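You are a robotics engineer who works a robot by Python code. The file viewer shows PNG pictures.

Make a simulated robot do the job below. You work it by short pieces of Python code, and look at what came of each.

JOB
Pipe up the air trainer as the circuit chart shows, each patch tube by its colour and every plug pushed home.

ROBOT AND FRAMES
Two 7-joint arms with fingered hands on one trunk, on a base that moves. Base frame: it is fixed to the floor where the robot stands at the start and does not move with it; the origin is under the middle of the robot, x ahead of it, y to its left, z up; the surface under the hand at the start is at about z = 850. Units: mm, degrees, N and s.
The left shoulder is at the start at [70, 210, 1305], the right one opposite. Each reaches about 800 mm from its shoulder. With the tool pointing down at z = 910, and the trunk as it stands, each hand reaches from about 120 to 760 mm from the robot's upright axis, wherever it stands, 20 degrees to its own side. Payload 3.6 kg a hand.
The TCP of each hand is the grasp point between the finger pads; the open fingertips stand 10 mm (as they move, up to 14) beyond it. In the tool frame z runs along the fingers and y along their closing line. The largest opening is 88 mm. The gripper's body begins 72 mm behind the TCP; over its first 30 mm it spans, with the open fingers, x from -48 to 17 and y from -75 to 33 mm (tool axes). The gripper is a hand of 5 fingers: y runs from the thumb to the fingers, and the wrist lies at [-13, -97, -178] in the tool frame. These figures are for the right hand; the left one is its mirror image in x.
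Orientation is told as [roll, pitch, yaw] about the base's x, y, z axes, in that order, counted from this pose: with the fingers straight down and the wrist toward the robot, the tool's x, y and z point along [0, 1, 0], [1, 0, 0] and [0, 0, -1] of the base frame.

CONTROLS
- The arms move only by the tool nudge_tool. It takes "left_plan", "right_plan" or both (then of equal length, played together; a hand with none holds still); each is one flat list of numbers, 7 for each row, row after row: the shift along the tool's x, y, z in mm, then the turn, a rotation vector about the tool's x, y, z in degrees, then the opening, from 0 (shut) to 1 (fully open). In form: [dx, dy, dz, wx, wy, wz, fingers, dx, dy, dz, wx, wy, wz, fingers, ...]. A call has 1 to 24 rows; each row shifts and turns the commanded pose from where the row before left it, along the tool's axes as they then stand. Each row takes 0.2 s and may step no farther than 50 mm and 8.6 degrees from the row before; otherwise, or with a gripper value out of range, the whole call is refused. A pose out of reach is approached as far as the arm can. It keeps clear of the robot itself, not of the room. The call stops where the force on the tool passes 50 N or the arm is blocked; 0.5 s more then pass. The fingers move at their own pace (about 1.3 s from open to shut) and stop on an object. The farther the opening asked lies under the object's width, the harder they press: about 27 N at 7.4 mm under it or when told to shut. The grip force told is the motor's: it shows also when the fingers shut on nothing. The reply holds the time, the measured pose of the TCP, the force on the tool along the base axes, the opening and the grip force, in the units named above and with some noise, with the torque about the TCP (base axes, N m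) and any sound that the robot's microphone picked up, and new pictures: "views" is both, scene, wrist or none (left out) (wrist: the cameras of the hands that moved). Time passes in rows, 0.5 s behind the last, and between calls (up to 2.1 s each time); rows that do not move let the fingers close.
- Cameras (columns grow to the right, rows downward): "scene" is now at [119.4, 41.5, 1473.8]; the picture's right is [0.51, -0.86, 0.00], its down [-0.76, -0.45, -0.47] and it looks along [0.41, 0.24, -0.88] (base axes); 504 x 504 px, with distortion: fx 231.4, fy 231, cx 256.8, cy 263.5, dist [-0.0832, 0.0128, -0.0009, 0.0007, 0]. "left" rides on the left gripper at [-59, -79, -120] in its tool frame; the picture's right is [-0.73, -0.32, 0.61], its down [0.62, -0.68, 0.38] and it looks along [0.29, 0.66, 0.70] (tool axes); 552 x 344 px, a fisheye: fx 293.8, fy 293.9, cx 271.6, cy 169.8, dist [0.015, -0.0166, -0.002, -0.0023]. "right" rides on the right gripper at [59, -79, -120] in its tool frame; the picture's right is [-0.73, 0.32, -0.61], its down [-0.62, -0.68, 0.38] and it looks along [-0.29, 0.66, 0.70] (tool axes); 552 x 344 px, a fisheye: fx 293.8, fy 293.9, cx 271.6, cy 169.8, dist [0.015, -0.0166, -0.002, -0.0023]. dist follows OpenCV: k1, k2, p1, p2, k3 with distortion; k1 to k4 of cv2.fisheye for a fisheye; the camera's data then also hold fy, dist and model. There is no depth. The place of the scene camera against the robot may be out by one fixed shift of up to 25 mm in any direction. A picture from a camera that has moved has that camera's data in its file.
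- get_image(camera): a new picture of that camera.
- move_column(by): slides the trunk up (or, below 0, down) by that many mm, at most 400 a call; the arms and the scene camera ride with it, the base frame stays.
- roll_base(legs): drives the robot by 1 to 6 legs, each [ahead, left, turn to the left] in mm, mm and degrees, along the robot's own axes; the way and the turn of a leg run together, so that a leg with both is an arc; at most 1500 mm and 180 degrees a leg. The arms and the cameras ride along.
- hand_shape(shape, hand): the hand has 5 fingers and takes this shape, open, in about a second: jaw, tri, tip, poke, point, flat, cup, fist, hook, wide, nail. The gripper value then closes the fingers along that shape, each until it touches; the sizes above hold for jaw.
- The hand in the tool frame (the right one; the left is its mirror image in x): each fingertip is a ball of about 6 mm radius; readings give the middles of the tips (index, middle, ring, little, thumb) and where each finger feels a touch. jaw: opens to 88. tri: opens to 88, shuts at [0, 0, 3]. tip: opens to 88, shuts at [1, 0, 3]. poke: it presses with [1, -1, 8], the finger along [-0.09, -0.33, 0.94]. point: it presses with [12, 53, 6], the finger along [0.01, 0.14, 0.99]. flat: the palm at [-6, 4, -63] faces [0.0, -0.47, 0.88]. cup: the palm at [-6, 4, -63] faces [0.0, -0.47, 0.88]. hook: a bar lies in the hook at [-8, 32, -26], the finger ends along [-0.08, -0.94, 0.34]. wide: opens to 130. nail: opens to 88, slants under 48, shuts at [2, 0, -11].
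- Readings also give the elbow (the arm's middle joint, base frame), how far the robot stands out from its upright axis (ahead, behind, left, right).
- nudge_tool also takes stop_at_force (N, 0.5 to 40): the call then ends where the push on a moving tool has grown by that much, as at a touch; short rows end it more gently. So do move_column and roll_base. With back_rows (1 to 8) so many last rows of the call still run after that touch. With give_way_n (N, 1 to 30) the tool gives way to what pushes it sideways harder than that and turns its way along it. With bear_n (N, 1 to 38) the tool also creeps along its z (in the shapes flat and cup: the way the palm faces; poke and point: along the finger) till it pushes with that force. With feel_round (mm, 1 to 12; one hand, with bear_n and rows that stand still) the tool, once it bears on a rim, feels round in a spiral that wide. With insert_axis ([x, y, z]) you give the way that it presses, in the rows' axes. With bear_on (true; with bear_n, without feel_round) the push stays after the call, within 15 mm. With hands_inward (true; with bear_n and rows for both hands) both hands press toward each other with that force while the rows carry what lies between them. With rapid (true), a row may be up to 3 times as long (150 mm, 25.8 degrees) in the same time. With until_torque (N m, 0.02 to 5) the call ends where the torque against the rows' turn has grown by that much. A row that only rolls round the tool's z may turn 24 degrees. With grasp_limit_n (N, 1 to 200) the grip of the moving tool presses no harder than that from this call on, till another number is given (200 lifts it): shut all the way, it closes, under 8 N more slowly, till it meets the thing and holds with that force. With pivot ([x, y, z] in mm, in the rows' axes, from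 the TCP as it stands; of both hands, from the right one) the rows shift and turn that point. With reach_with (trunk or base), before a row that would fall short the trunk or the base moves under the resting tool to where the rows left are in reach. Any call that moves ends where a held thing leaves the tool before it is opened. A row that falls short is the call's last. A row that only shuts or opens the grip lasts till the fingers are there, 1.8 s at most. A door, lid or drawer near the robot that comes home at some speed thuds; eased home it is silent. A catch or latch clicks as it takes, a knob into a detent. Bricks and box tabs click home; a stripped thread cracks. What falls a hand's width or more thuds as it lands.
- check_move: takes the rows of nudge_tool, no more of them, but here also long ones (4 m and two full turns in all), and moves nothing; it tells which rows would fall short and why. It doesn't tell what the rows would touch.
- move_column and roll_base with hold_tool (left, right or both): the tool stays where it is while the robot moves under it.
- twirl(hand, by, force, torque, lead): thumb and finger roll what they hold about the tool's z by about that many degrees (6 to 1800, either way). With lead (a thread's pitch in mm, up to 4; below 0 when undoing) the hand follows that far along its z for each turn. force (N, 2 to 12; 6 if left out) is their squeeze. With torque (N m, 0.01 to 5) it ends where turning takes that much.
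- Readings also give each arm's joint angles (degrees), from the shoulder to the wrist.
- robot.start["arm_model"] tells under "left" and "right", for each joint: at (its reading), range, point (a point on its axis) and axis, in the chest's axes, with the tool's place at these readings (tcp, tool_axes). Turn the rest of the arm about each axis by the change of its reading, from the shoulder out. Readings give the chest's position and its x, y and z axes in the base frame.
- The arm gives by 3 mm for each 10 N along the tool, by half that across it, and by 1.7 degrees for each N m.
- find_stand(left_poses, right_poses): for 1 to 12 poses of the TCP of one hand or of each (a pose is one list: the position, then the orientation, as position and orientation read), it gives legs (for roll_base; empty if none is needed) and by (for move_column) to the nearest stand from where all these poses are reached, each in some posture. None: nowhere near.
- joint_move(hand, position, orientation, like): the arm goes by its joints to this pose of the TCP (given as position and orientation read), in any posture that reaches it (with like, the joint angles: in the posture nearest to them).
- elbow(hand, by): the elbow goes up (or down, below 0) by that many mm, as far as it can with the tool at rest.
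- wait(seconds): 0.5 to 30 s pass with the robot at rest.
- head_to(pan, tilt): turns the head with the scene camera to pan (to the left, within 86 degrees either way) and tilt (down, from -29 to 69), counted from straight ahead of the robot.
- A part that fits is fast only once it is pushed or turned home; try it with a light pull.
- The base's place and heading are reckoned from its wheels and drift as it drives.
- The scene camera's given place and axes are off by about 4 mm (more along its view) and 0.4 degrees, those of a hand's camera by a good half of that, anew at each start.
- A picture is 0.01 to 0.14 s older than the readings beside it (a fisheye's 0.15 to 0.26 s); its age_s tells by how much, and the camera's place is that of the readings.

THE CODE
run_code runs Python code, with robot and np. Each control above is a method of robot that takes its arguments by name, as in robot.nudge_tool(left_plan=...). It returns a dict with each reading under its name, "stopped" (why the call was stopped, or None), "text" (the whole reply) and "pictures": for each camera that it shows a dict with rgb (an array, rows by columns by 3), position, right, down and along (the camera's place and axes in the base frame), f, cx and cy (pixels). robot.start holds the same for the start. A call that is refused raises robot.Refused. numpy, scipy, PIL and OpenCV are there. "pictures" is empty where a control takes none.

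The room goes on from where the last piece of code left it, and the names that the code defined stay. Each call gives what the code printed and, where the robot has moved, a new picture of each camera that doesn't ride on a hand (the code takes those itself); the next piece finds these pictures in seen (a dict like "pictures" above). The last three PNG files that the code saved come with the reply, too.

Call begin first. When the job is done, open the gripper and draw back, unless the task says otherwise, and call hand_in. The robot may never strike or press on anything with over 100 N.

Request:
begin()

```text
The code runs in /workdir/runs/start0.
time: 0.0
left_position: [333.0, 468.4, 1068.9]
left_orientation: [-0.1, 0.1, 0.1]
left_contact_force: [-0.3, 0.4, 0.2]
left_ft_torque: [0.03, 0.01, 0.01]
left_grip_width: 87.6
left_finger_force: 0.1
left_shape: jaw
left_fingertips: [[-4.7, 49.0, 2.1], [8.8, 50.0, 2.6], [22.7, 50.1, 0.4], [36.7, 47.4, -15.5], [0.4, -50.5, 1.3]]
left_joint angles: [-43.7, 49.1, 55.6, 126.5, 68.0, -72.2, 0.9]
left_elbow: [-43.5, 457.7, 1157.8]
right_position: [568.2, 10.5, 1107.7]
right_orientation: [0.0, 0.1, 0.0]
right_contact_force: [-0.1, 0.3, -0.4]
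right_ft_torque: [0.02, 0.01, -0.01]
right_grip_width: 87.3
right_finger_force: 0.2
right_shape: jaw
right_fingertips: [[4.3, 48.2, 1.5], [-8.8, 50.3, 2.6], [-22.8, 50.4, 0.4], [-36.5, 48.1, -15.9], [-0.6, -49.6, 1.9]]
right_joint angles: [87.6, 18.5, -90.2, 94.3, -128.6, 80.9, -100.9]
right_elbow: [374.1, -279.5, 1292.1]
trunk travel left (down, up): [-841.0, 99.0]
robot x, y, heading: [-2.3, -0.6, 0.1]
stands out: [632.0, 267.0, 544.0, 335.0]
chest position: [2.7, 1.9, 1304.8]
chest axes: [[1.0, 0.0, -0.002], [0.0, 1.0, -0.0014], [0.002, 0.0014, 1.0]]
head pan, tilt: [30.6, 61.6]
at 0 s; pictures: scene
```

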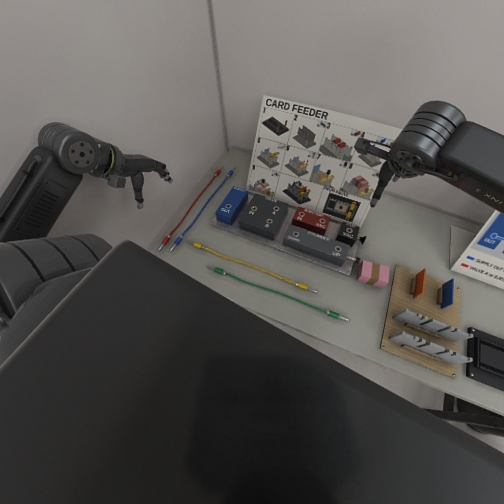

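```python
from PIL import Image
import cv2, json
print(robot.start.keys())
for k,v in robot.start.items():
    if k not in('pictures','text'): print(k, v)
def save(p,name,s=1,crop=None):
    im=Image.fromarray(p['rgb'])
    if crop: im=im.crop(crop)
    if s!=1: im=im.resize((int(im.width*s),int(im.height*s)),Image.BICUBIC)
    im.save(name)
p=robot.start['pictures']['scene']
print({k:v for k,v in p.items() if k!='rgb'})
save(p,'s0.png',4,(140,130,420,350))
r=robot.get_image(camera='left'); save(r['pictures']['left'],'l0.png',2)
print({k:v for k,v in r['pictures']['left'].items() if k!='rgb'})
r=robot.get_image(camera='right'); save(r['pictures']['right'],'r0.png',2)
print(r.keys())
```

```text
dict_keys(['stopped', 'text', 'time', 'left_position', 'left_orientation', 'left_contact_force', 'left_ft_torque', 'left_grip_width', 'left_finger_force', 'left_shape', 'left_fingertips', 'left_joint angles', 'left_elbow', 'right_position', 'right_orientation', 'right_contact_force', 'right_ft_torque', 'right_grip_width', 'right_finger_force', 'right_shape', 'right_fingertips', 'right_joint angles', 'right_elbow', 'trunk travel left (down, up)', 'robot x, y, heading', 'stands out', 'chest position', 'chest axes', 'head pan, tilt', 'pictures', 'arm_model'])
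stopped None
time 0.0
left_position [333.0, 468.4, 1068.9]
left_orientation [-0.1, 0.1, 0.1]
left_contact_force [-0.3, 0.4, 0.2]
left_ft_torque [0.03, 0.01, 0.01]
left_grip_width 87.6
left_finger_force 0.1
left_shape jaw
left_fingertips [[-4.7, 49.0, 2.1], [8.8, 50.0, 2.6], [22.7, 50.1, 0.4], [36.7, 47.4, -15.5], [0.4, -50.5, 1.3]]
left_joint angles [-43.7, 49.1, 55.6, 126.5, 68.0, -72.2, 0.9]
left_elbow [-43.5, 457.7, 1157.8]
right_position [568.2, 10.5, 1107.7]
right_orientation [0.0, 0.1, 0.0]
right_contact_force [-0.1, 0.3, -0.4]
right_ft_torque [0.02, 0.01, -0.01]
right_grip_width 87.3
right_finger_force 0.2
right_shape jaw
right_fingertips [[4.3, 48.2, 1.5], [-8.8, 50.3, 2.6], [-22.8, 50.4, 0.4], [-36.5, 48.1, -15.9], [-0.6, -49.6, 1.9]]
right_joint angles [87.6, 18.5, -90.2, 94.3, -128.6, 80.9, -100.9]
right_elbow [374.1, -279.5, 1292.1]
trunk travel left (down, up) [-841.0, 99.0]
robot x, y, heading [-2.3, -0.6, 0.1]
stands out [632.0, 267.0, 544.0, 335.0]
chest position [2.7, 1.9, 1304.8]
chest axes [[1.0, 0.0, -0.002], [0.0, 1.0, -0.0014], [0.002, 0.0014, 1.0]]
head pan, tilt [30.6, 61.6]
arm_model {'left': {'at': [-43.74, 49.12, 55.57, 126.47, 68.0, -72.17, 0.9], 'range': [[-66.0, 170.0], [-23.0, 147.0], [-147.0, 147.0], [2.0, 144.0], [-164.0, 164.0], [-81.0, 81.0], [-172.0, 172.0]], 'point': [[67.4, 140.5, 0.5], [67.4, 208.4, 0.6], [25.9, 278.1, -42.9], [-46.7, 456.3, -142.6], [45.2, 481.9, -121.8], [232.1, 478.8, -56.2], [265.3, 478.8, -100.1]], 'axis': [[0.0, -1.0, -0.0014], [0.7238, 0.001, -0.69], [0.4516, -0.7567, 0.4727], [0.3021, -0.3688, -0.8791], [-0.9435, 0.0157, -0.3309], [-0.0128, -0.9999, -0.0111], [-0.6041, -0.0011, 0.7969]], 'slides': [False, False, False, False, False, False, False], 'tcp': [329.5, 466.4, -233.8], 'tool_axes': [[0.0002, 1.0, 0.0016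], [1.0, -0.0002, 0.0028], [0.0028, 0.0016, -1.0]]}, 'right': {'at': [87.63, 18.48, -90.17, 94.32, -128.57, 80.9, -100.9], 'range': [[-66.0, 170.0], [-23.0, 147.0], [-147.0, 147.0], [2.0, 144.0], [-164.0, 164.0], [-81.0, 81.0], [-172.0, 172.0]], 'point': [[67.4, -144.2, 0.1], [67.4, -212.2, 0.0], [154.7, -241.3, -3.5], [367.4, -281.8, -12.0], [418.4, -198.5, -14.2], [466.7, -6.5, -16.4], [499.9, -6.4, -60.3]], 'axis': [[0.0, -1.0, -0.0014], [-0.0394, 0.0014, -0.9992], [0.9477, -0.317, -0.0378], [0.0404, 0.0014, 0.9992], [0.2443, 0.9696, -0.0112], [-0.7826, 0.1904, -0.5926], [0.604, 0.0017, -0.797]], 'slides': [False, False, False, False, False, False, False], 'tcp': [564.1, 6.4, -194.0], 'tool_axes': [[-0.0001, 1.0, 0.0021], [1.0, 0.0001, 0.0027], [0.0027, 0.0021, -1.0]]}}
{'position': array([ 119.4,   41.5, 1473.8]), 'right': array([ 5.096e-01, -8.604e-01,  2.000e-04]), 'down': array([-0.7575, -0.4489, -0.474 ]), 'along': array([ 0.4079,  0.2414, -0.8805]), 'f': 231.4, 'cx': 256.8, 'cy': 263.5, 'fy': 231.0, 'dist': array([-0.0832,  0.0128, -0.0009,  0.0007,  0.    ]), 'model': 'radial', 'age_s': 0.022}
{'position': array([ 255.8,  411.5, 1188.6]), 'right': array([-0.3233, -0.7262, -0.6068]), 'down': array([-0.6818,  0.6234, -0.3828]), 'along': array([ 0.6563,  0.29  , -0.6966]), 'f': 293.8, 'cx': 271.6, 'cy': 169.8, 'fy': 293.9, 'dist': array([ 0.015 , -0.0166, -0.002 , -0.0023]), 'model': 'fisheye', 'age_s': 0.165}
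dict_keys(['stopped', 'text', 'taken', 'pictures'])
at 0 s; pictures: s0.png, l0.png, r0.png
```

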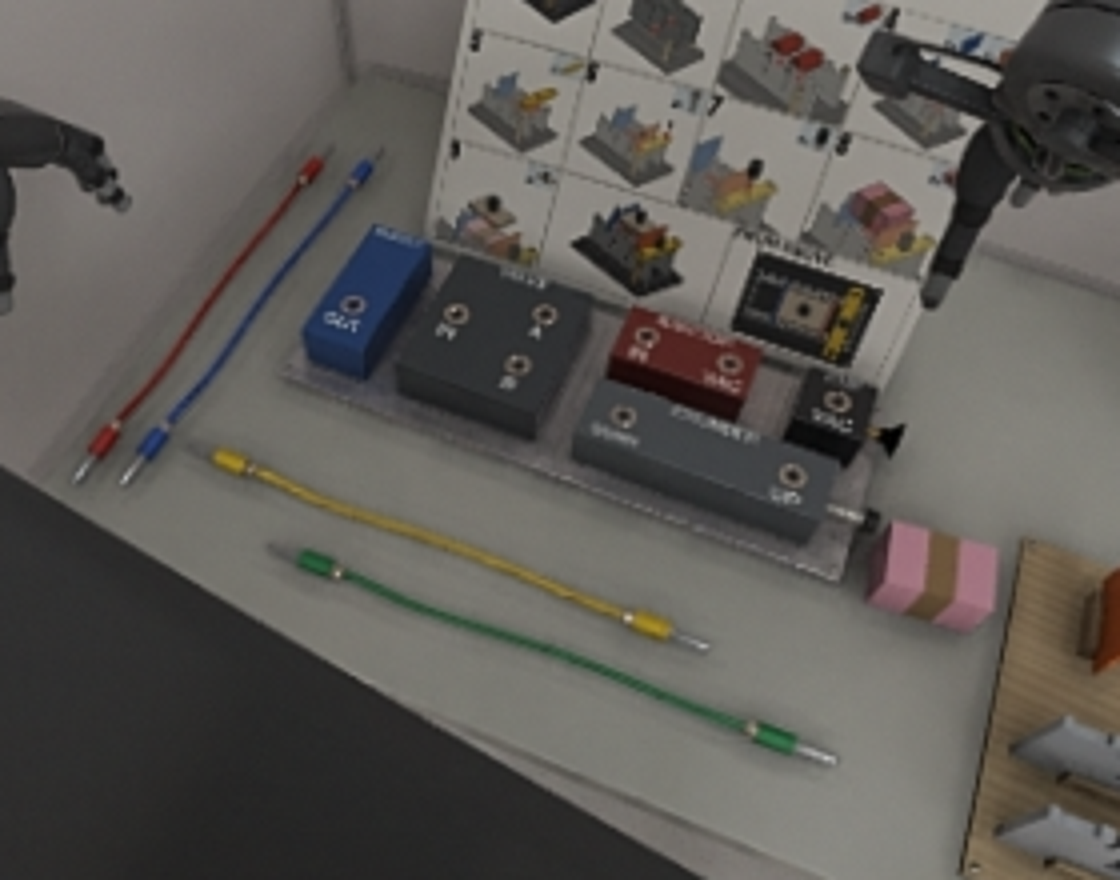

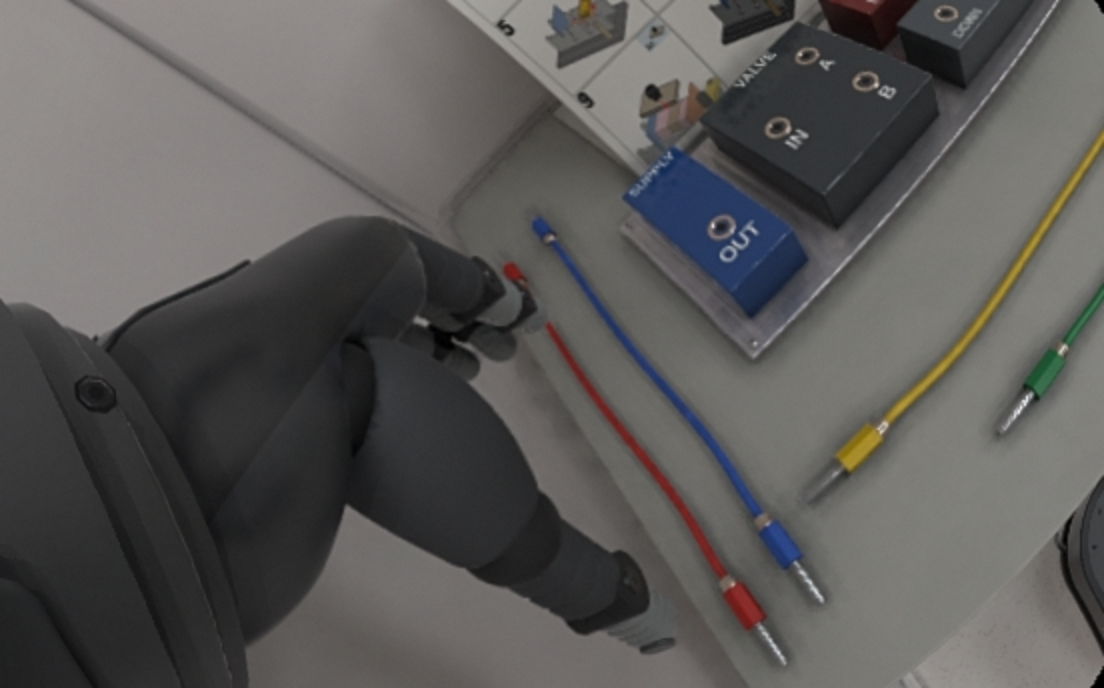

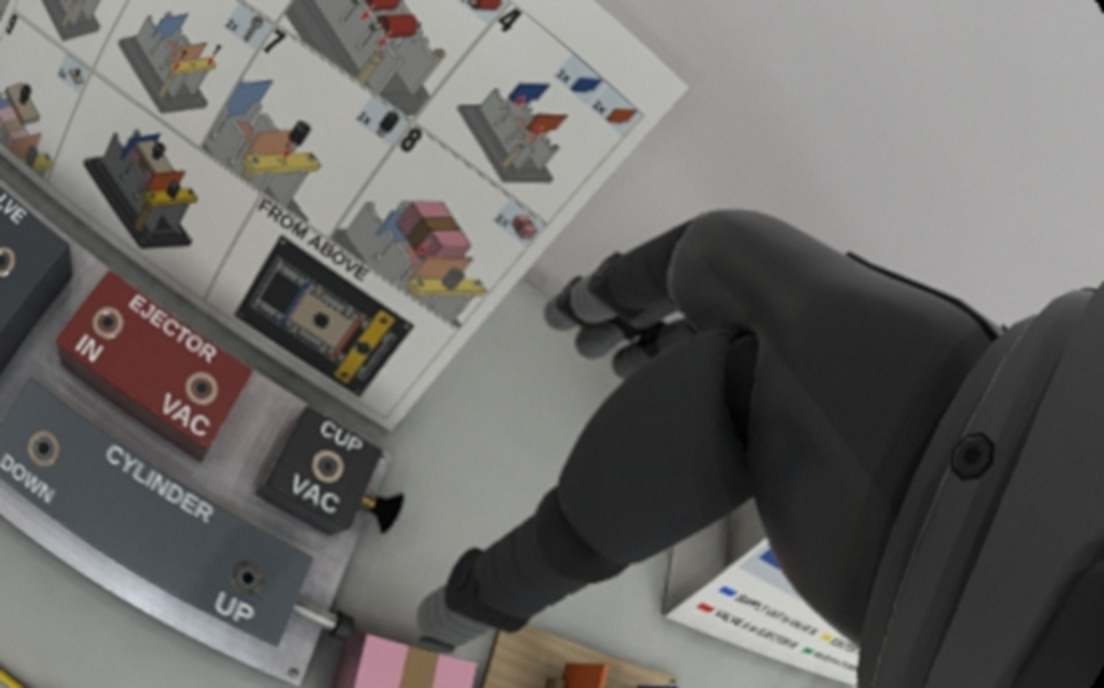

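```python
r=robot.head_to(pan=-20,tilt=45)
save(r['pictures']['scene'],'s1.png',2.5)
print(r['text'])
```

```text
time: 1.6
left_position: [333.2, 468.3, 1069.0]
left_orientation: [-0.1, 0.1, 0.1]
left_contact_force: [1.1, 0.4, -0.9]
left_ft_torque: [-0.03, -0.04, 0.01]
left_grip_width: 87.6
left_finger_force: 0.1
left_shape: jaw
left_fingertips: [[-4.7, 49.0, 2.1], [8.8, 50.0, 2.6], [22.7, 50.1, 0.4], [36.7, 47.4, -15.5], [0.4, -50.5, 1.3]]
left_joint angles: [-43.7, 49.2, 55.5, 126.4, 68.1, -72.2, 0.9]
left_elbow: [-42.7, 458.8, 1163.5]
right_position: [567.7, 10.7, 1107.9]
right_orientation: [-0.1, 0.1, 0.0]
right_contact_force: [-0.1, -0.3, 0.2]
right_ft_torque: [0.03, 0.02, -0.01]
right_grip_width: 87.3
right_finger_force: 0.1
right_shape: jaw
right_fingertips: [[4.3, 48.2, 1.5], [-8.8, 50.3, 2.6], [-22.8, 50.4, 0.4], [-36.5, 48.1, -15.9], [-0.6, -49.6, 1.9]]
right_joint angles: [87.7, 18.4, -90.2, 94.4, -128.5, 81.0, -100.9]
right_elbow: [374.1, -279.5, 1292.1]
trunk travel left (down, up): [-841.0, 99.0]
robot x, y, heading: [-2.3, -0.6, 0.1]
stands out: [632.0, 267.0, 545.0, 335.0]
chest position: [2.7, 1.9, 1304.8]
chest axes: [[1.0, 0.0, -0.002], [0.0, 1.0, -0.0014], [0.002, 0.0014, 1.0]]
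head pan, tilt: [-20.0, 45.0]
at 2 s; pictures: scene, s1.png
```

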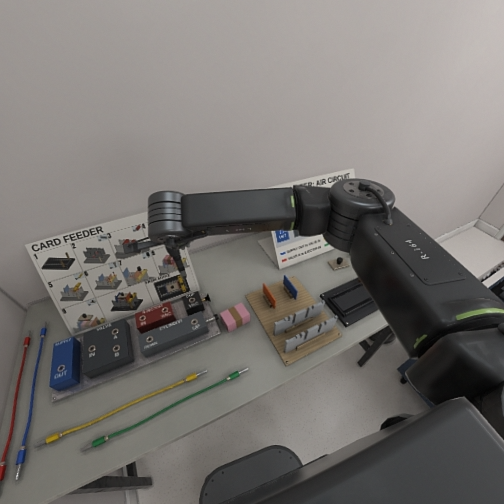

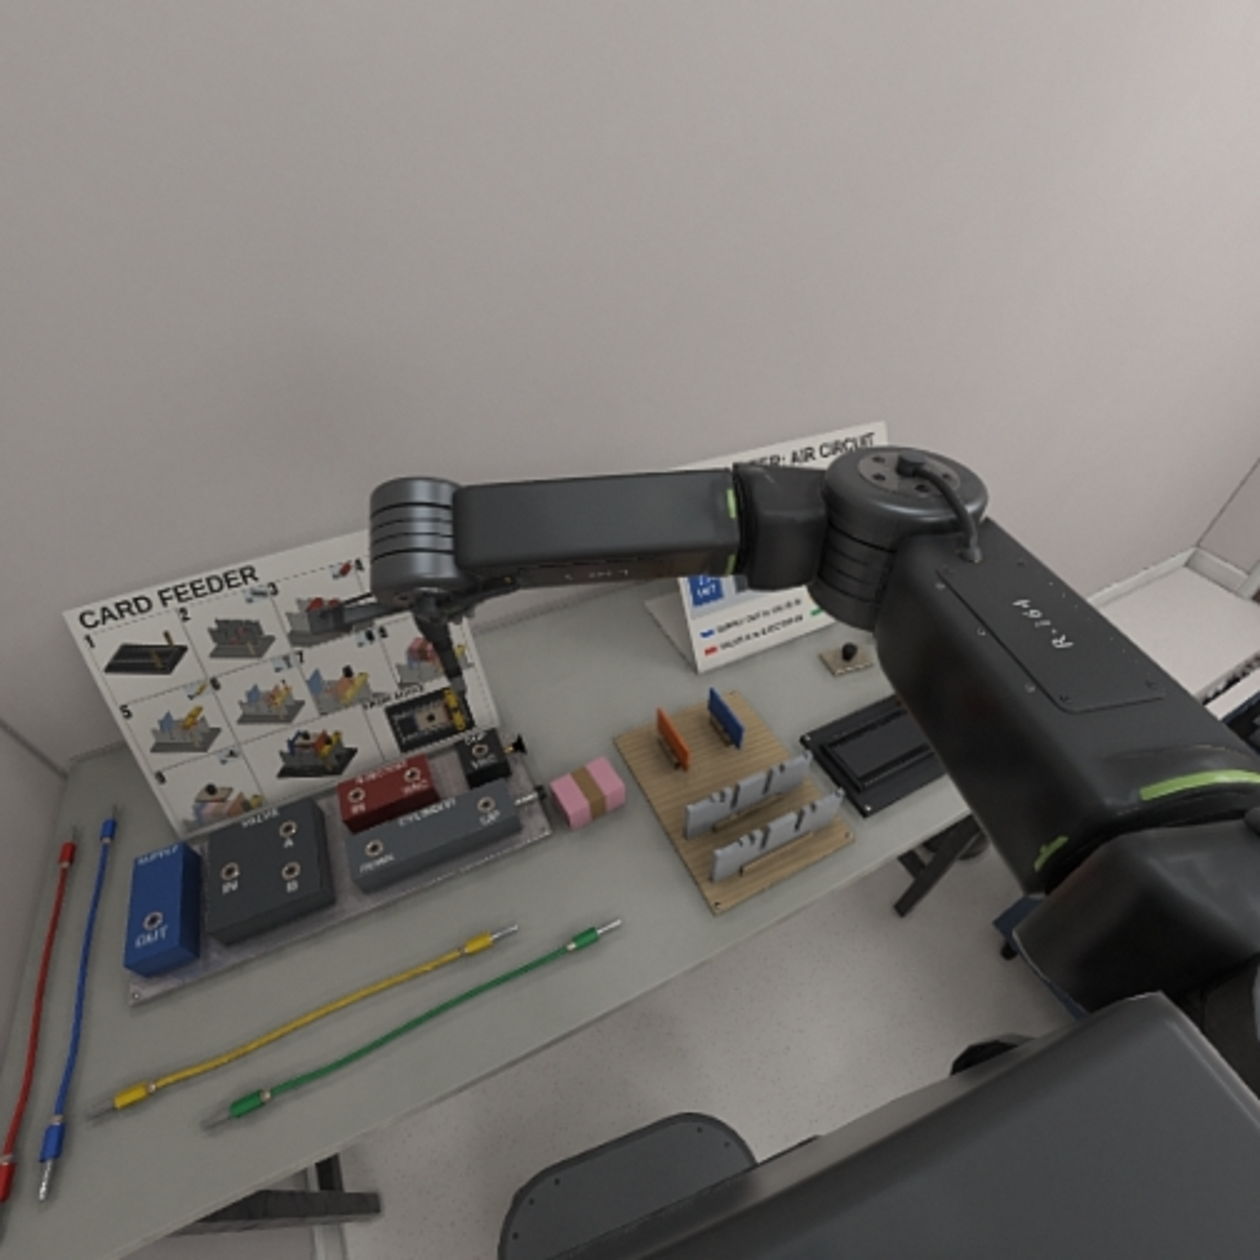

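```python
from scipy.spatial.transform import Rotation as Rot
np.set_printoptions(precision=2,suppress=True,linewidth=160)
R0=np.array([[0,1,0],[1,0,0],[0,0,-1.]]).T
def Rof(o): return Rot.from_euler('xyz',o,degrees=True).as_matrix()@R0
def oof(R): return Rot.from_matrix(R@R0.T).as_euler('xyz',degrees=True)
S={}
def upd(r):
    for k,v in r.items():
        if k not in('pictures',): S[k]=v
    return r
upd(r)
def pose(h): return np.array(S[h+'_position'],float),Rof(S[h+'_orientation'])
def Kof(p): return np.array([[p['f'],0,p['cx']],[0,p['fy'],p['cy']],[0,0,1.]])
def Rc(p): return np.array([p['right'],p['down'],p['along']]).T
def ray(p,uv):
    uv=np.array(uv,float).reshape(-1,1,2)
    if p['model']=='fisheye': n=cv2.fisheye.undistortPoints(uv,Kof(p),np.array(p['dist'],float))
    else: n=cv2.undistortPointsIter(uv,Kof(p),np.array(p['dist'],float),None,None,(3,100,1e-9))
    n=n.reshape(-1,2); d=np.c_[n,np.ones(len(n))]@Rc(p).T
    d/=np.linalg.norm(d,axis=1)[:,None]
    return d if len(d)>1 else d[0]
def onz(p,uv,z):
    d=ray(p,uv); o=np.array(p['position'])
    return o+d*((z-o[2])/d[...,2])[...,None]
def proj(p,X):
    X=np.array(X,float).reshape(-1,3); c=(X-p['position'])@Rc(p)
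    if p['model']=='fisheye':
        r=np.hypot(c[:,0],c[:,1]); th=np.arctan2(r,c[:,2]); k=p['dist']
        td=th*(1+k[0]*th**2+k[1]*th**4+k[2]*th**6+k[3]*th**8)
        u=np.c_[p['f']*td*c[:,0]/np.maximum(r,1e-9)+p['cx'],p['fy']*td*c[:,1]/np.maximum(r,1e-9)+p['cy']]
    else: u=cv2.projectPoints(c.reshape(-1,1,3),np.zeros(3),np.zeros(3),Kof(p),np.array(p['dist'],float))[0].reshape(-1,2)
    return u if len(u)>1 else u[0]
def tri(obs):
    A=np.zeros((3,3));b=np.zeros(3);L=[]
    for p,uv in obs:
        d=ray(p,uv);o=np.array(p['position']);M=np.eye(3)-np.outer(d,d);A+=M;b+=M@o;L.append((M,o))
    X=np.linalg.solve(A,b); return X,[round(float(np.linalg.norm(M@(X-o))),1) for M,o in L]
s0=robot.start['pictures']['scene']; s1=r['pictures']['scene']
print('chart corner',onz(s1,(699/2.5,672/2.5),850), 'table edge',onz(s1,[(300/2.5,1150/2.5),(900/2.5,850/2.5)],850))
def u0(x,y): return (140+x/4-.375,130+y/4-.375)
def u1(x,y): return (x/2.5-.3,y/2.5-.3)
for n,a,b in [('OUT',(352,304),(153,920)),('IN',(455,314),(229,872)),('A',(544,315),(288,829)),('B',(517,365),(291,871)),('EIN',(646,336),(357,794)),('EVAC',(730,363),(412,775)),('DOWN',(623,415),(374,848)),('UP',(792,475),(486,804)),('CUP',(837,401),(479,750))]:
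    print(n,onz(s0,u0(*a),885),onz(s1,u1(*b),885))
for n,a in [('red1',(310,170)),('red2',(103,440)),('blue1',(360,175)),('blue2',(152,443)),('y1',(230,461)),('y2',(651,626)),('g1',(316,562)),('g2',(775,739)),('pink',(935,560)),('cardL',(425,235)),('cardR',(880,390))]:
    print(n,onz(s0,u0(*a),856))
```

```text
chart corner [ 698.84 -328.06  850.  ] table edge [[ 271.83  249.23  850.  ]
 [ 339.75 -437.36  850.  ]]
OUT [532.65 400.29 885.  ] [526.09 397.86 885.  ]
IN [567.03 319.83 885.  ] [560.5 319.6 885. ]
A [603.97 255.5  885.  ] [597.42 254.8  885.  ]
B [546.2  249.04 885.  ] [539.44 248.7  885.  ]
EIN [627.25 172.59 885.  ] [621.4  172.35 885.  ]
EVAC [637.03 101.72 885.  ] [627.73 103.64 885.  ]
DOWN [545.42 153.9  885.  ] [538.84 154.93 885.  ]
UP [561.54  19.02 885.  ] [554.79  20.79 885.  ]
CUP [646.23  12.78 885.  ] [638.6   16.03 885.  ]
red1 [677.16 552.98 856.  ]
red2 [329.72 512.4  856.  ]
blue1 [695.67 506.14 856.  ]
blue2 [348.04 475.18 856.  ]
y1 [366.65 409.14 856.  ]
y2 [408.7   59.59 856.  ]
g1 [327.92 297.7  856.  ]
g2 [375.95 -50.73 856.  ]
pink [ 568.37 -105.95  856.  ]
cardL [657.86 407.55 856.  ]
cardR [702.66 -16.67 856.  ]
at 2 s; pictures: none, as the robot has not moved
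```

```python
G={'left':1.0,'right':1.0}
def rows_to(p0,R0_,p1,R1,g,step=40,astep=7.5,n=None):
    rv=Rot.from_matrix(R0_.T@R1).as_rotvec(); ang=np.degrees(np.linalg.norm(rv)); d=np.array(p1,float)-p0
    if n is None: n=max(1,int(np.ceil(max(np.linalg.norm(d)/step,ang/astep))))
    rows=[];R=R0_.copy(); dR=Rot.from_rotvec(rv/n).as_matrix()
    for i in range(n):
        rows.append(list(R.T@(d/n))+list(np.degrees(rv/n))+[g]); R=R@dR
    return rows
def flat(rows): return [float(x) for r_ in rows for x in r_]
def st(h):
    print(h,'pos',S[h+'_position'],'ori',S[h+'_orientation'],'F',S[h+'_contact_force'],'T',S[h+'_ft_torque'],'w',S[h+'_grip_width'],'gf',S[h+'_finger_force'],'q',S[h+'_joint angles'],'el',S[h+'_elbow'],'stop',S.get('stopped'))
KNOWN=None
def extra(r):
    out=[]
    for l in r['text'].split('\n'):
        k=l.split(':')[0]
        if k in robot.start and k!='stopped': continue
        out.append(l)
    if out: print('  >>',' | '.join(out))
def nudge(h,rows,**kw):
    r=None
    for i in range(0,len(rows),24):
        r=upd(robot.nudge_tool(**{h+'_plan':flat(rows[i:i+24])},**kw)); extra(r)
        if r['stopped']: print('STOPPED',r['stopped']); break
    return r
def move(h,p=None,R=None,g=None,step=40,astep=7.5,d=None,hold=0,quiet=False,**kw):
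    p0,Ra=pose(h)
    if g is not None: G[h]=g
    if p is None: p=p0
    if d is not None: p=np.array(p)+np.array(d)
    if R is None: R=Ra
    elif np.shape(R)==(3,): R=Rof(R)
    rows=rows_to(p0,Ra,p,R,G[h],step,astep)+[[0]*6+[G[h]]]*hold
    r=nudge(h,rows,**kw)
    if not quiet: st(h)
    return r
def chk(h,way):
    p0,Ra=pose(h); rows=[]
    for p,R in way:
        if np.shape(R)==(3,): R=Rof(R)
        rows+=rows_to(p0,Ra,p,R,G[h],n=1); p0,Ra=np.array(p,float),R
    r=robot.check_move(**{h+'_plan':flat(rows)}); print(r['text']); return r
def cam(c): return robot.get_image(camera=c)['pictures'][c]
chk('right',[([480,-330,1120],[0,-15,0])])
```

```text
every row is in reach
right fingertips at the last pose, as now bent (base frame): [[527.0, -327.0, 1131.0], [529.0, -341.0, 1130.0], [528.0, -355.0, 1133.0], [522.0, -368.0, 1148.0], [432.0, -332.0, 1106.0]]
at 2 s; pictures: scene
```

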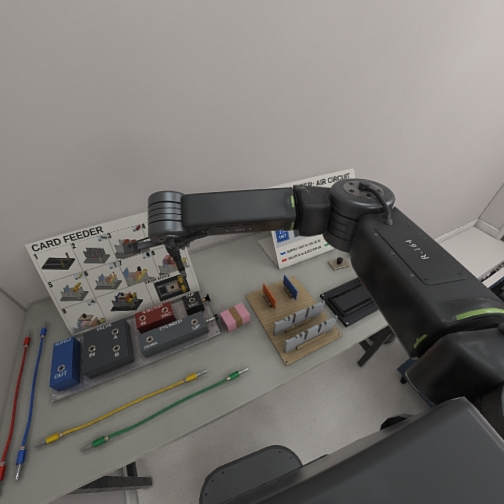

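```python
move('right',[480,-400,1110],[0,-10,0])
p=cam('right'); save(p,'r1.png',2.5)
p=cam('scene'); save(p,'s2.png',5,(230,150,400,290))
```

```text
>> right joints allow a turn about the tool's z of: [50.0, -10.0]
right pos [479.4, -401.6, 1107.6] ori [0.3, -10.1, -0.2] F [-0.2, -0.3, -0.3] T [0.01, -0.02, -0.01] w 87.5 gf 0.0 q [100.6, 93.7, -107.6, 120.0, -122.5, 43.9, -139.6] el [79.9, -516.4, 1297.4] stop None
at 5 s; pictures: scene, r1.png, s2.png
```

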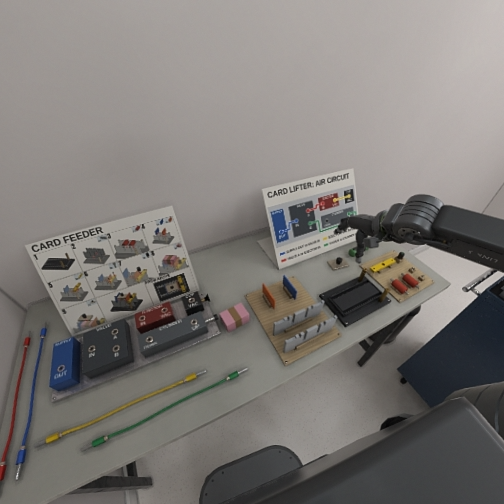

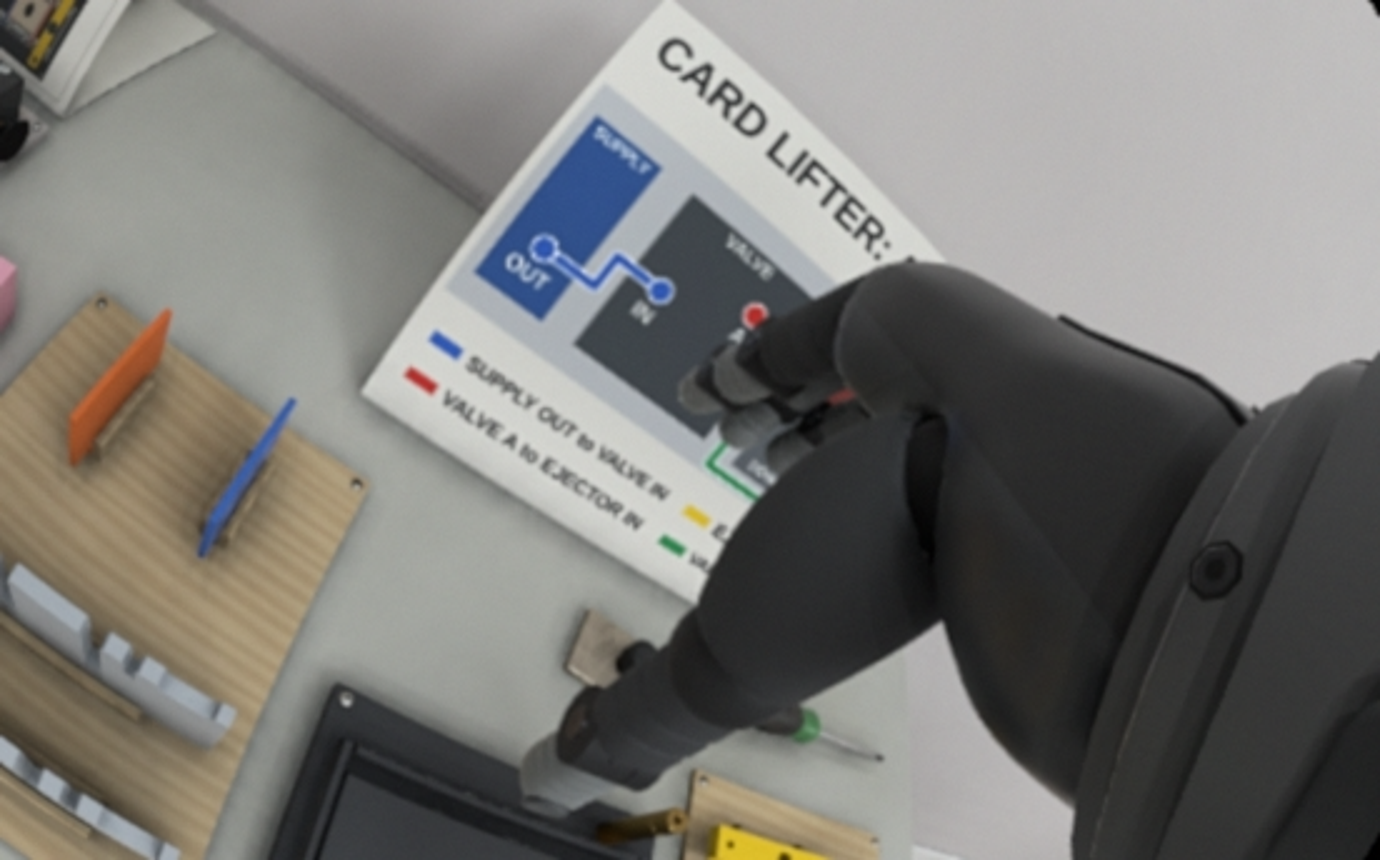

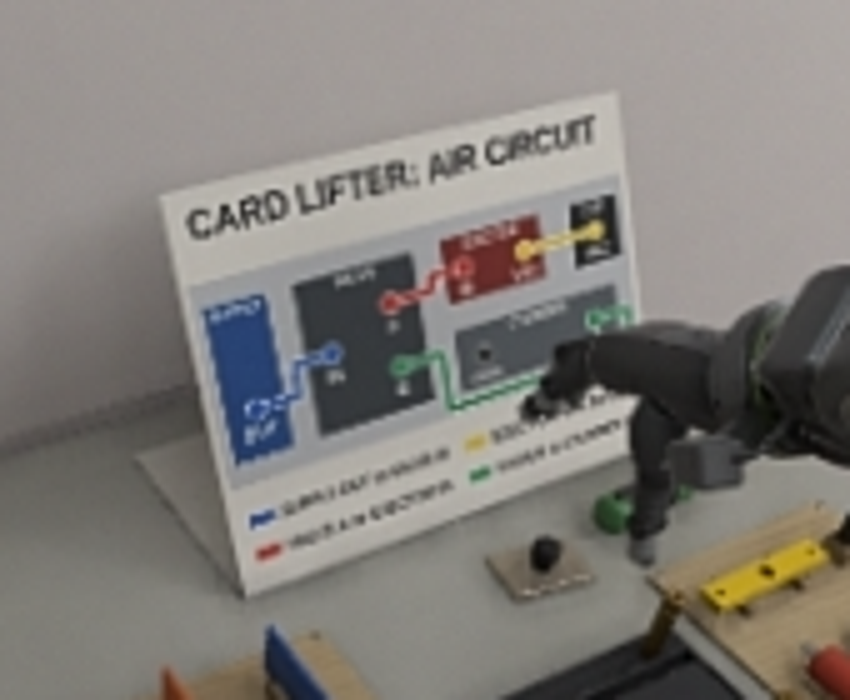

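```python
move('right',[480,-540,1110],[0,-10,-15])
p=cam('right'); save(p,'r1.png',2.5)
p=cam('scene'); save(p,'s2.png',5,(230,150,400,290))
```

```text
>> right joints allow a turn about the tool's z of: [60.0, -10.0]
right pos [480.1, -539.3, 1111.2] ori [-0.2, -10.2, -14.6] F [-0.6, -0.1, 0.3] T [0.02, 0.01, 0.01] w 87.5 gf 0.1 q [98.4, 96.8, -103.2, 102.1, -114.2, 42.4, -149.4] el [63.6, -519.9, 1294.1] stop None
at 6 s; pictures: scene, r1.png, s2.png
```

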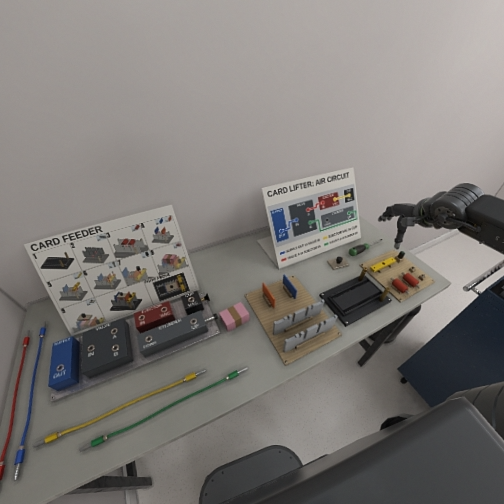

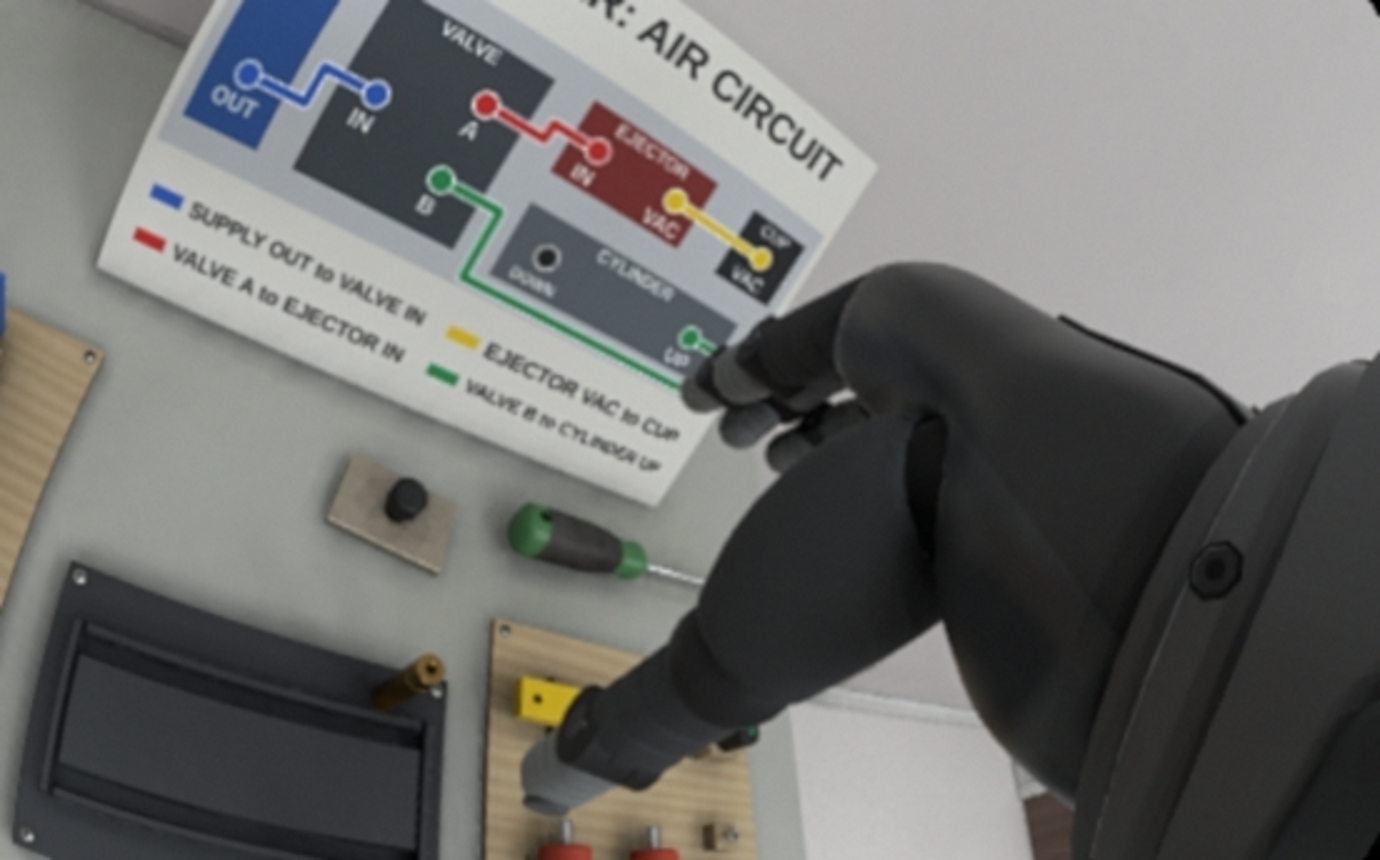

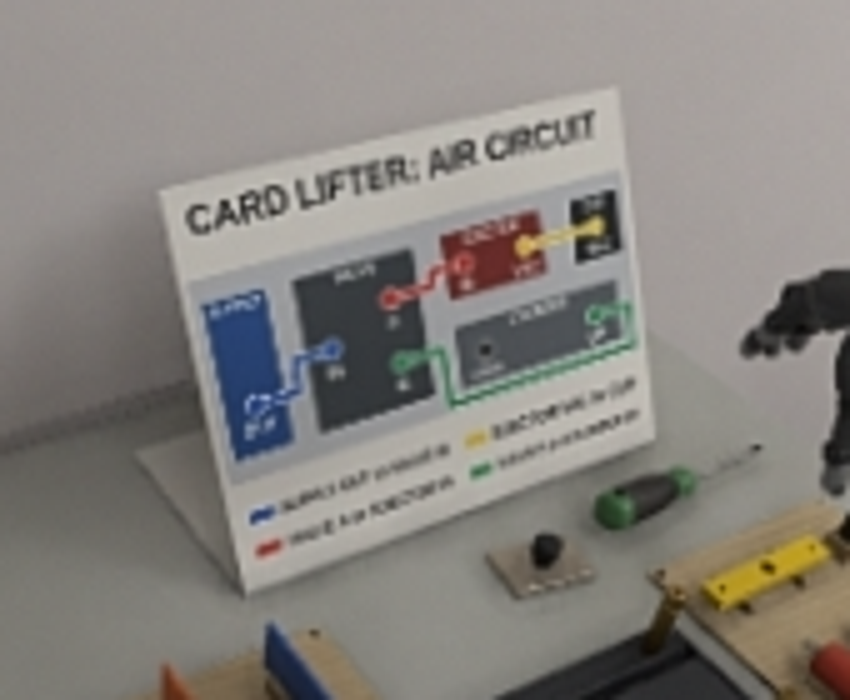

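```python
move('right',[430,-200,1100],[0,0,0])
upd(robot.head_to(pan=-30,tilt=50))
ims=[];ims2=[]
for sh in ['jaw','tri','tip']:
    r=upd(robot.hand_shape(shape=sh,hand='right')); extra(r)
    print(sh,'open',S['right_fingertips'])
    for g in (0.4,0.14):
        G['right']=g; nudge('right',[[0]*6+[g]]*3); print(sh,g,S['right_grip_width'],S['right_fingertips'])
    p=cam('right'); ims.append(p['rgb'][60:330,150:480])
    p=cam('scene'); u=proj(p,S['right_position']).astype(int); ims2.append(cv2.resize(p['rgb'][u[1]-55:u[1]+35,u[0]-40:u[0]+70],(330,270),interpolation=cv2.INTER_CUBIC))
Image.fromarray(np.vstack([np.hstack(ims),np.hstack(ims2)])).resize((1485,810),Image.BICUBIC).save('shapes.png')
```

```text
>> right joints allow a turn about the tool's z of: [110.0, -40.0]
right pos [429.8, -201.0, 1102.3] ori [0.4, 0.1, -0.3] F [0.5, 0.0, 0.3] T [-0.03, 0.04, 0.0] w 87.5 gf 0.2 q [100.8, 66.6, -107.6, 139.3, -129.9, 72.7, -98.9] el [216.7, -482.7, 1324.0] stop None
jaw open [[4.3, 48.2, 1.5], [-8.8, 50.3, 2.6], [-22.8, 50.4, 0.4], [-36.5, 48.1, -15.9], [-0.6, -49.6, 1.9]]
  >> left_mean force: [-0.09, 0.06, 0.01] | right_mean force: [-0.03, -0.15, -0.03] | right joints allow a turn about the tool's z of: [110.0, -40.0]
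jaw 0.4 34.2 [[4.7, 24.4, 2.8], [-9.0, 22.2, 2.7], [-22.4, 23.7, -0.1], [-35.7, 26.3, -10.1], [0.2, -23.9, 3.3]]
  >> left_mean force: [0.19, 0.21, -0.01] | right_mean force: [-0.05, -0.03, -0.01] | right joints allow a turn about the tool's z of: [110.0, -40.0]
jaw 0.14 12.1 [[4.6, 12.3, 2.8], [-9.0, 11.9, 3.8], [-22.8, 11.2, 0.5], [-35.0, 14.7, -10.1], [0.8, -12.0, 2.5]]
tri open [[7.6, 49.1, 1.8], [-7.4, 49.4, 3.5], [-20.8, -6.3, -44.4], [-30.2, -7.5, -47.8], [-0.4, -49.7, 0.5]]
  >> left_mean force: [-0.13, 0.06, -0.11] | right_mean force: [-0.09, 0.07, -0.12] | right joints allow a turn about the tool's z of: [110.0, -40.0]
tri 0.4 35.6 [[7.2, 23.5, 2.7], [-6.9, 23.0, 2.9], [-21.0, -5.4, -45.9], [-31.2, -7.0, -50.7], [0.4, -24.6, 2.4]]
  >> left_mean force: [-0.07, -0.08, -0.01] | right_mean force: [0.05, -0.09, -0.01] | right joints allow a turn about the tool's z of: [110.0, -40.0]
tri 0.14 11.4 [[6.7, 12.3, 2.8], [-6.9, 12.3, 3.2], [-21.0, -5.4, -45.9], [-30.5, -6.9, -52.1], [0.5, -12.6, 2.6]]
tip open [[0.3, 48.4, 1.8], [-7.0, -2.8, -37.8], [-21.0, -5.4, -45.9], [-30.5, -6.9, -52.1], [-0.9, -48.5, 1.3]]
  >> left_mean force: [-0.1, 0.07, -0.19] | right_mean force: [0.04, 0.06, 0.04] | right joints allow a turn about the tool's z of: [110.0, -40.0]
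tip 0.4 35.5 [[0.4, 23.4, 2.7], [-6.0, -2.6, -38.5], [-21.0, -5.4, -45.9], [-30.8, -6.7, -50.6], [0.3, -23.8, 2.7]]
  >> left_mean force: [-0.02, -0.08, -0.01] | right_mean force: [0.04, -0.11, 0.05] | right joints allow a turn about the tool's z of: [110.0, -40.0]
tip 0.14 13.2 [[1.2, 11.8, 2.4], [-7.1, -3.4, -39.7], [-21.0, -5.4, -45.9], [-30.9, -6.5, -52.4], [-0.2, -13.0, 2.1]]
at 23 s; pictures: scene, shapes.png
```

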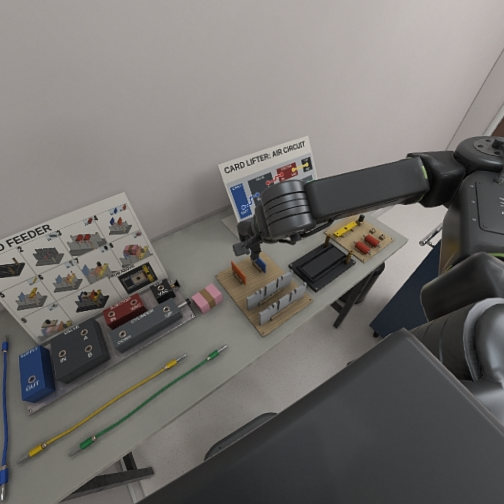

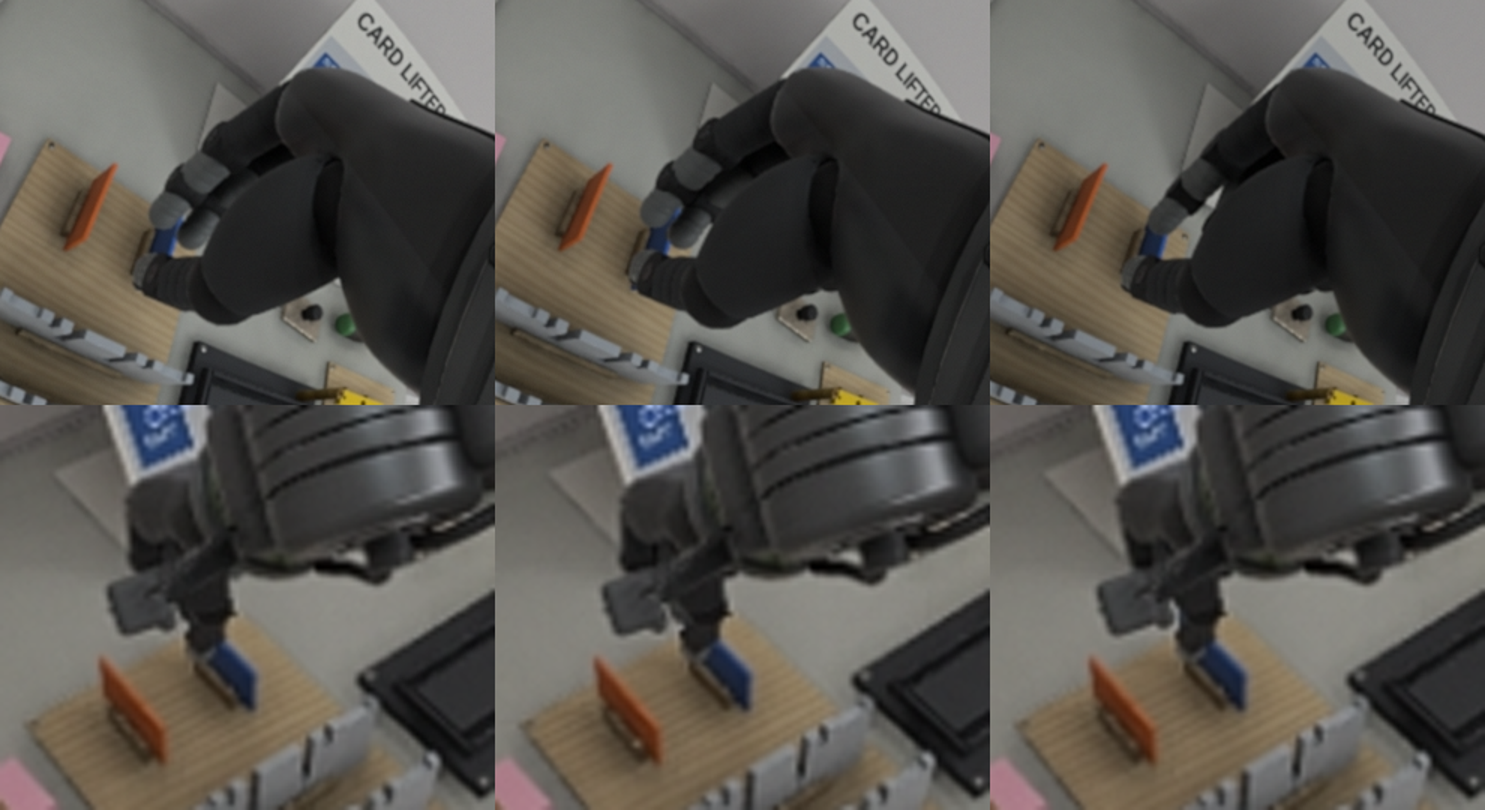

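```python
r=upd(robot.head_to(pan=65,tilt=45)); sL=r['pictures']['scene']; save(sL,'sL.png',2.2)
move('left',[330,400,960],[0,0,0])
pA=cam('left'); save(pA,'l1.png',2.5)
```

```text
>> left joints allow a turn about the tool's z of: [110.0, -40.0]
left pos [330.8, 399.1, 958.6] ori [-0.1, 0.1, 0.1] F [-0.4, -0.1, 1.0] T [0.02, 0.03, 0.0] w 87.6 gf 0.1 q [-41.8, 40.8, 31.4, 129.4, 45.8, -59.9, 7.3] el [-60.8, 421.3, 1119.9] stop None
at 27 s; pictures: scene, sL.png, l1.png
```

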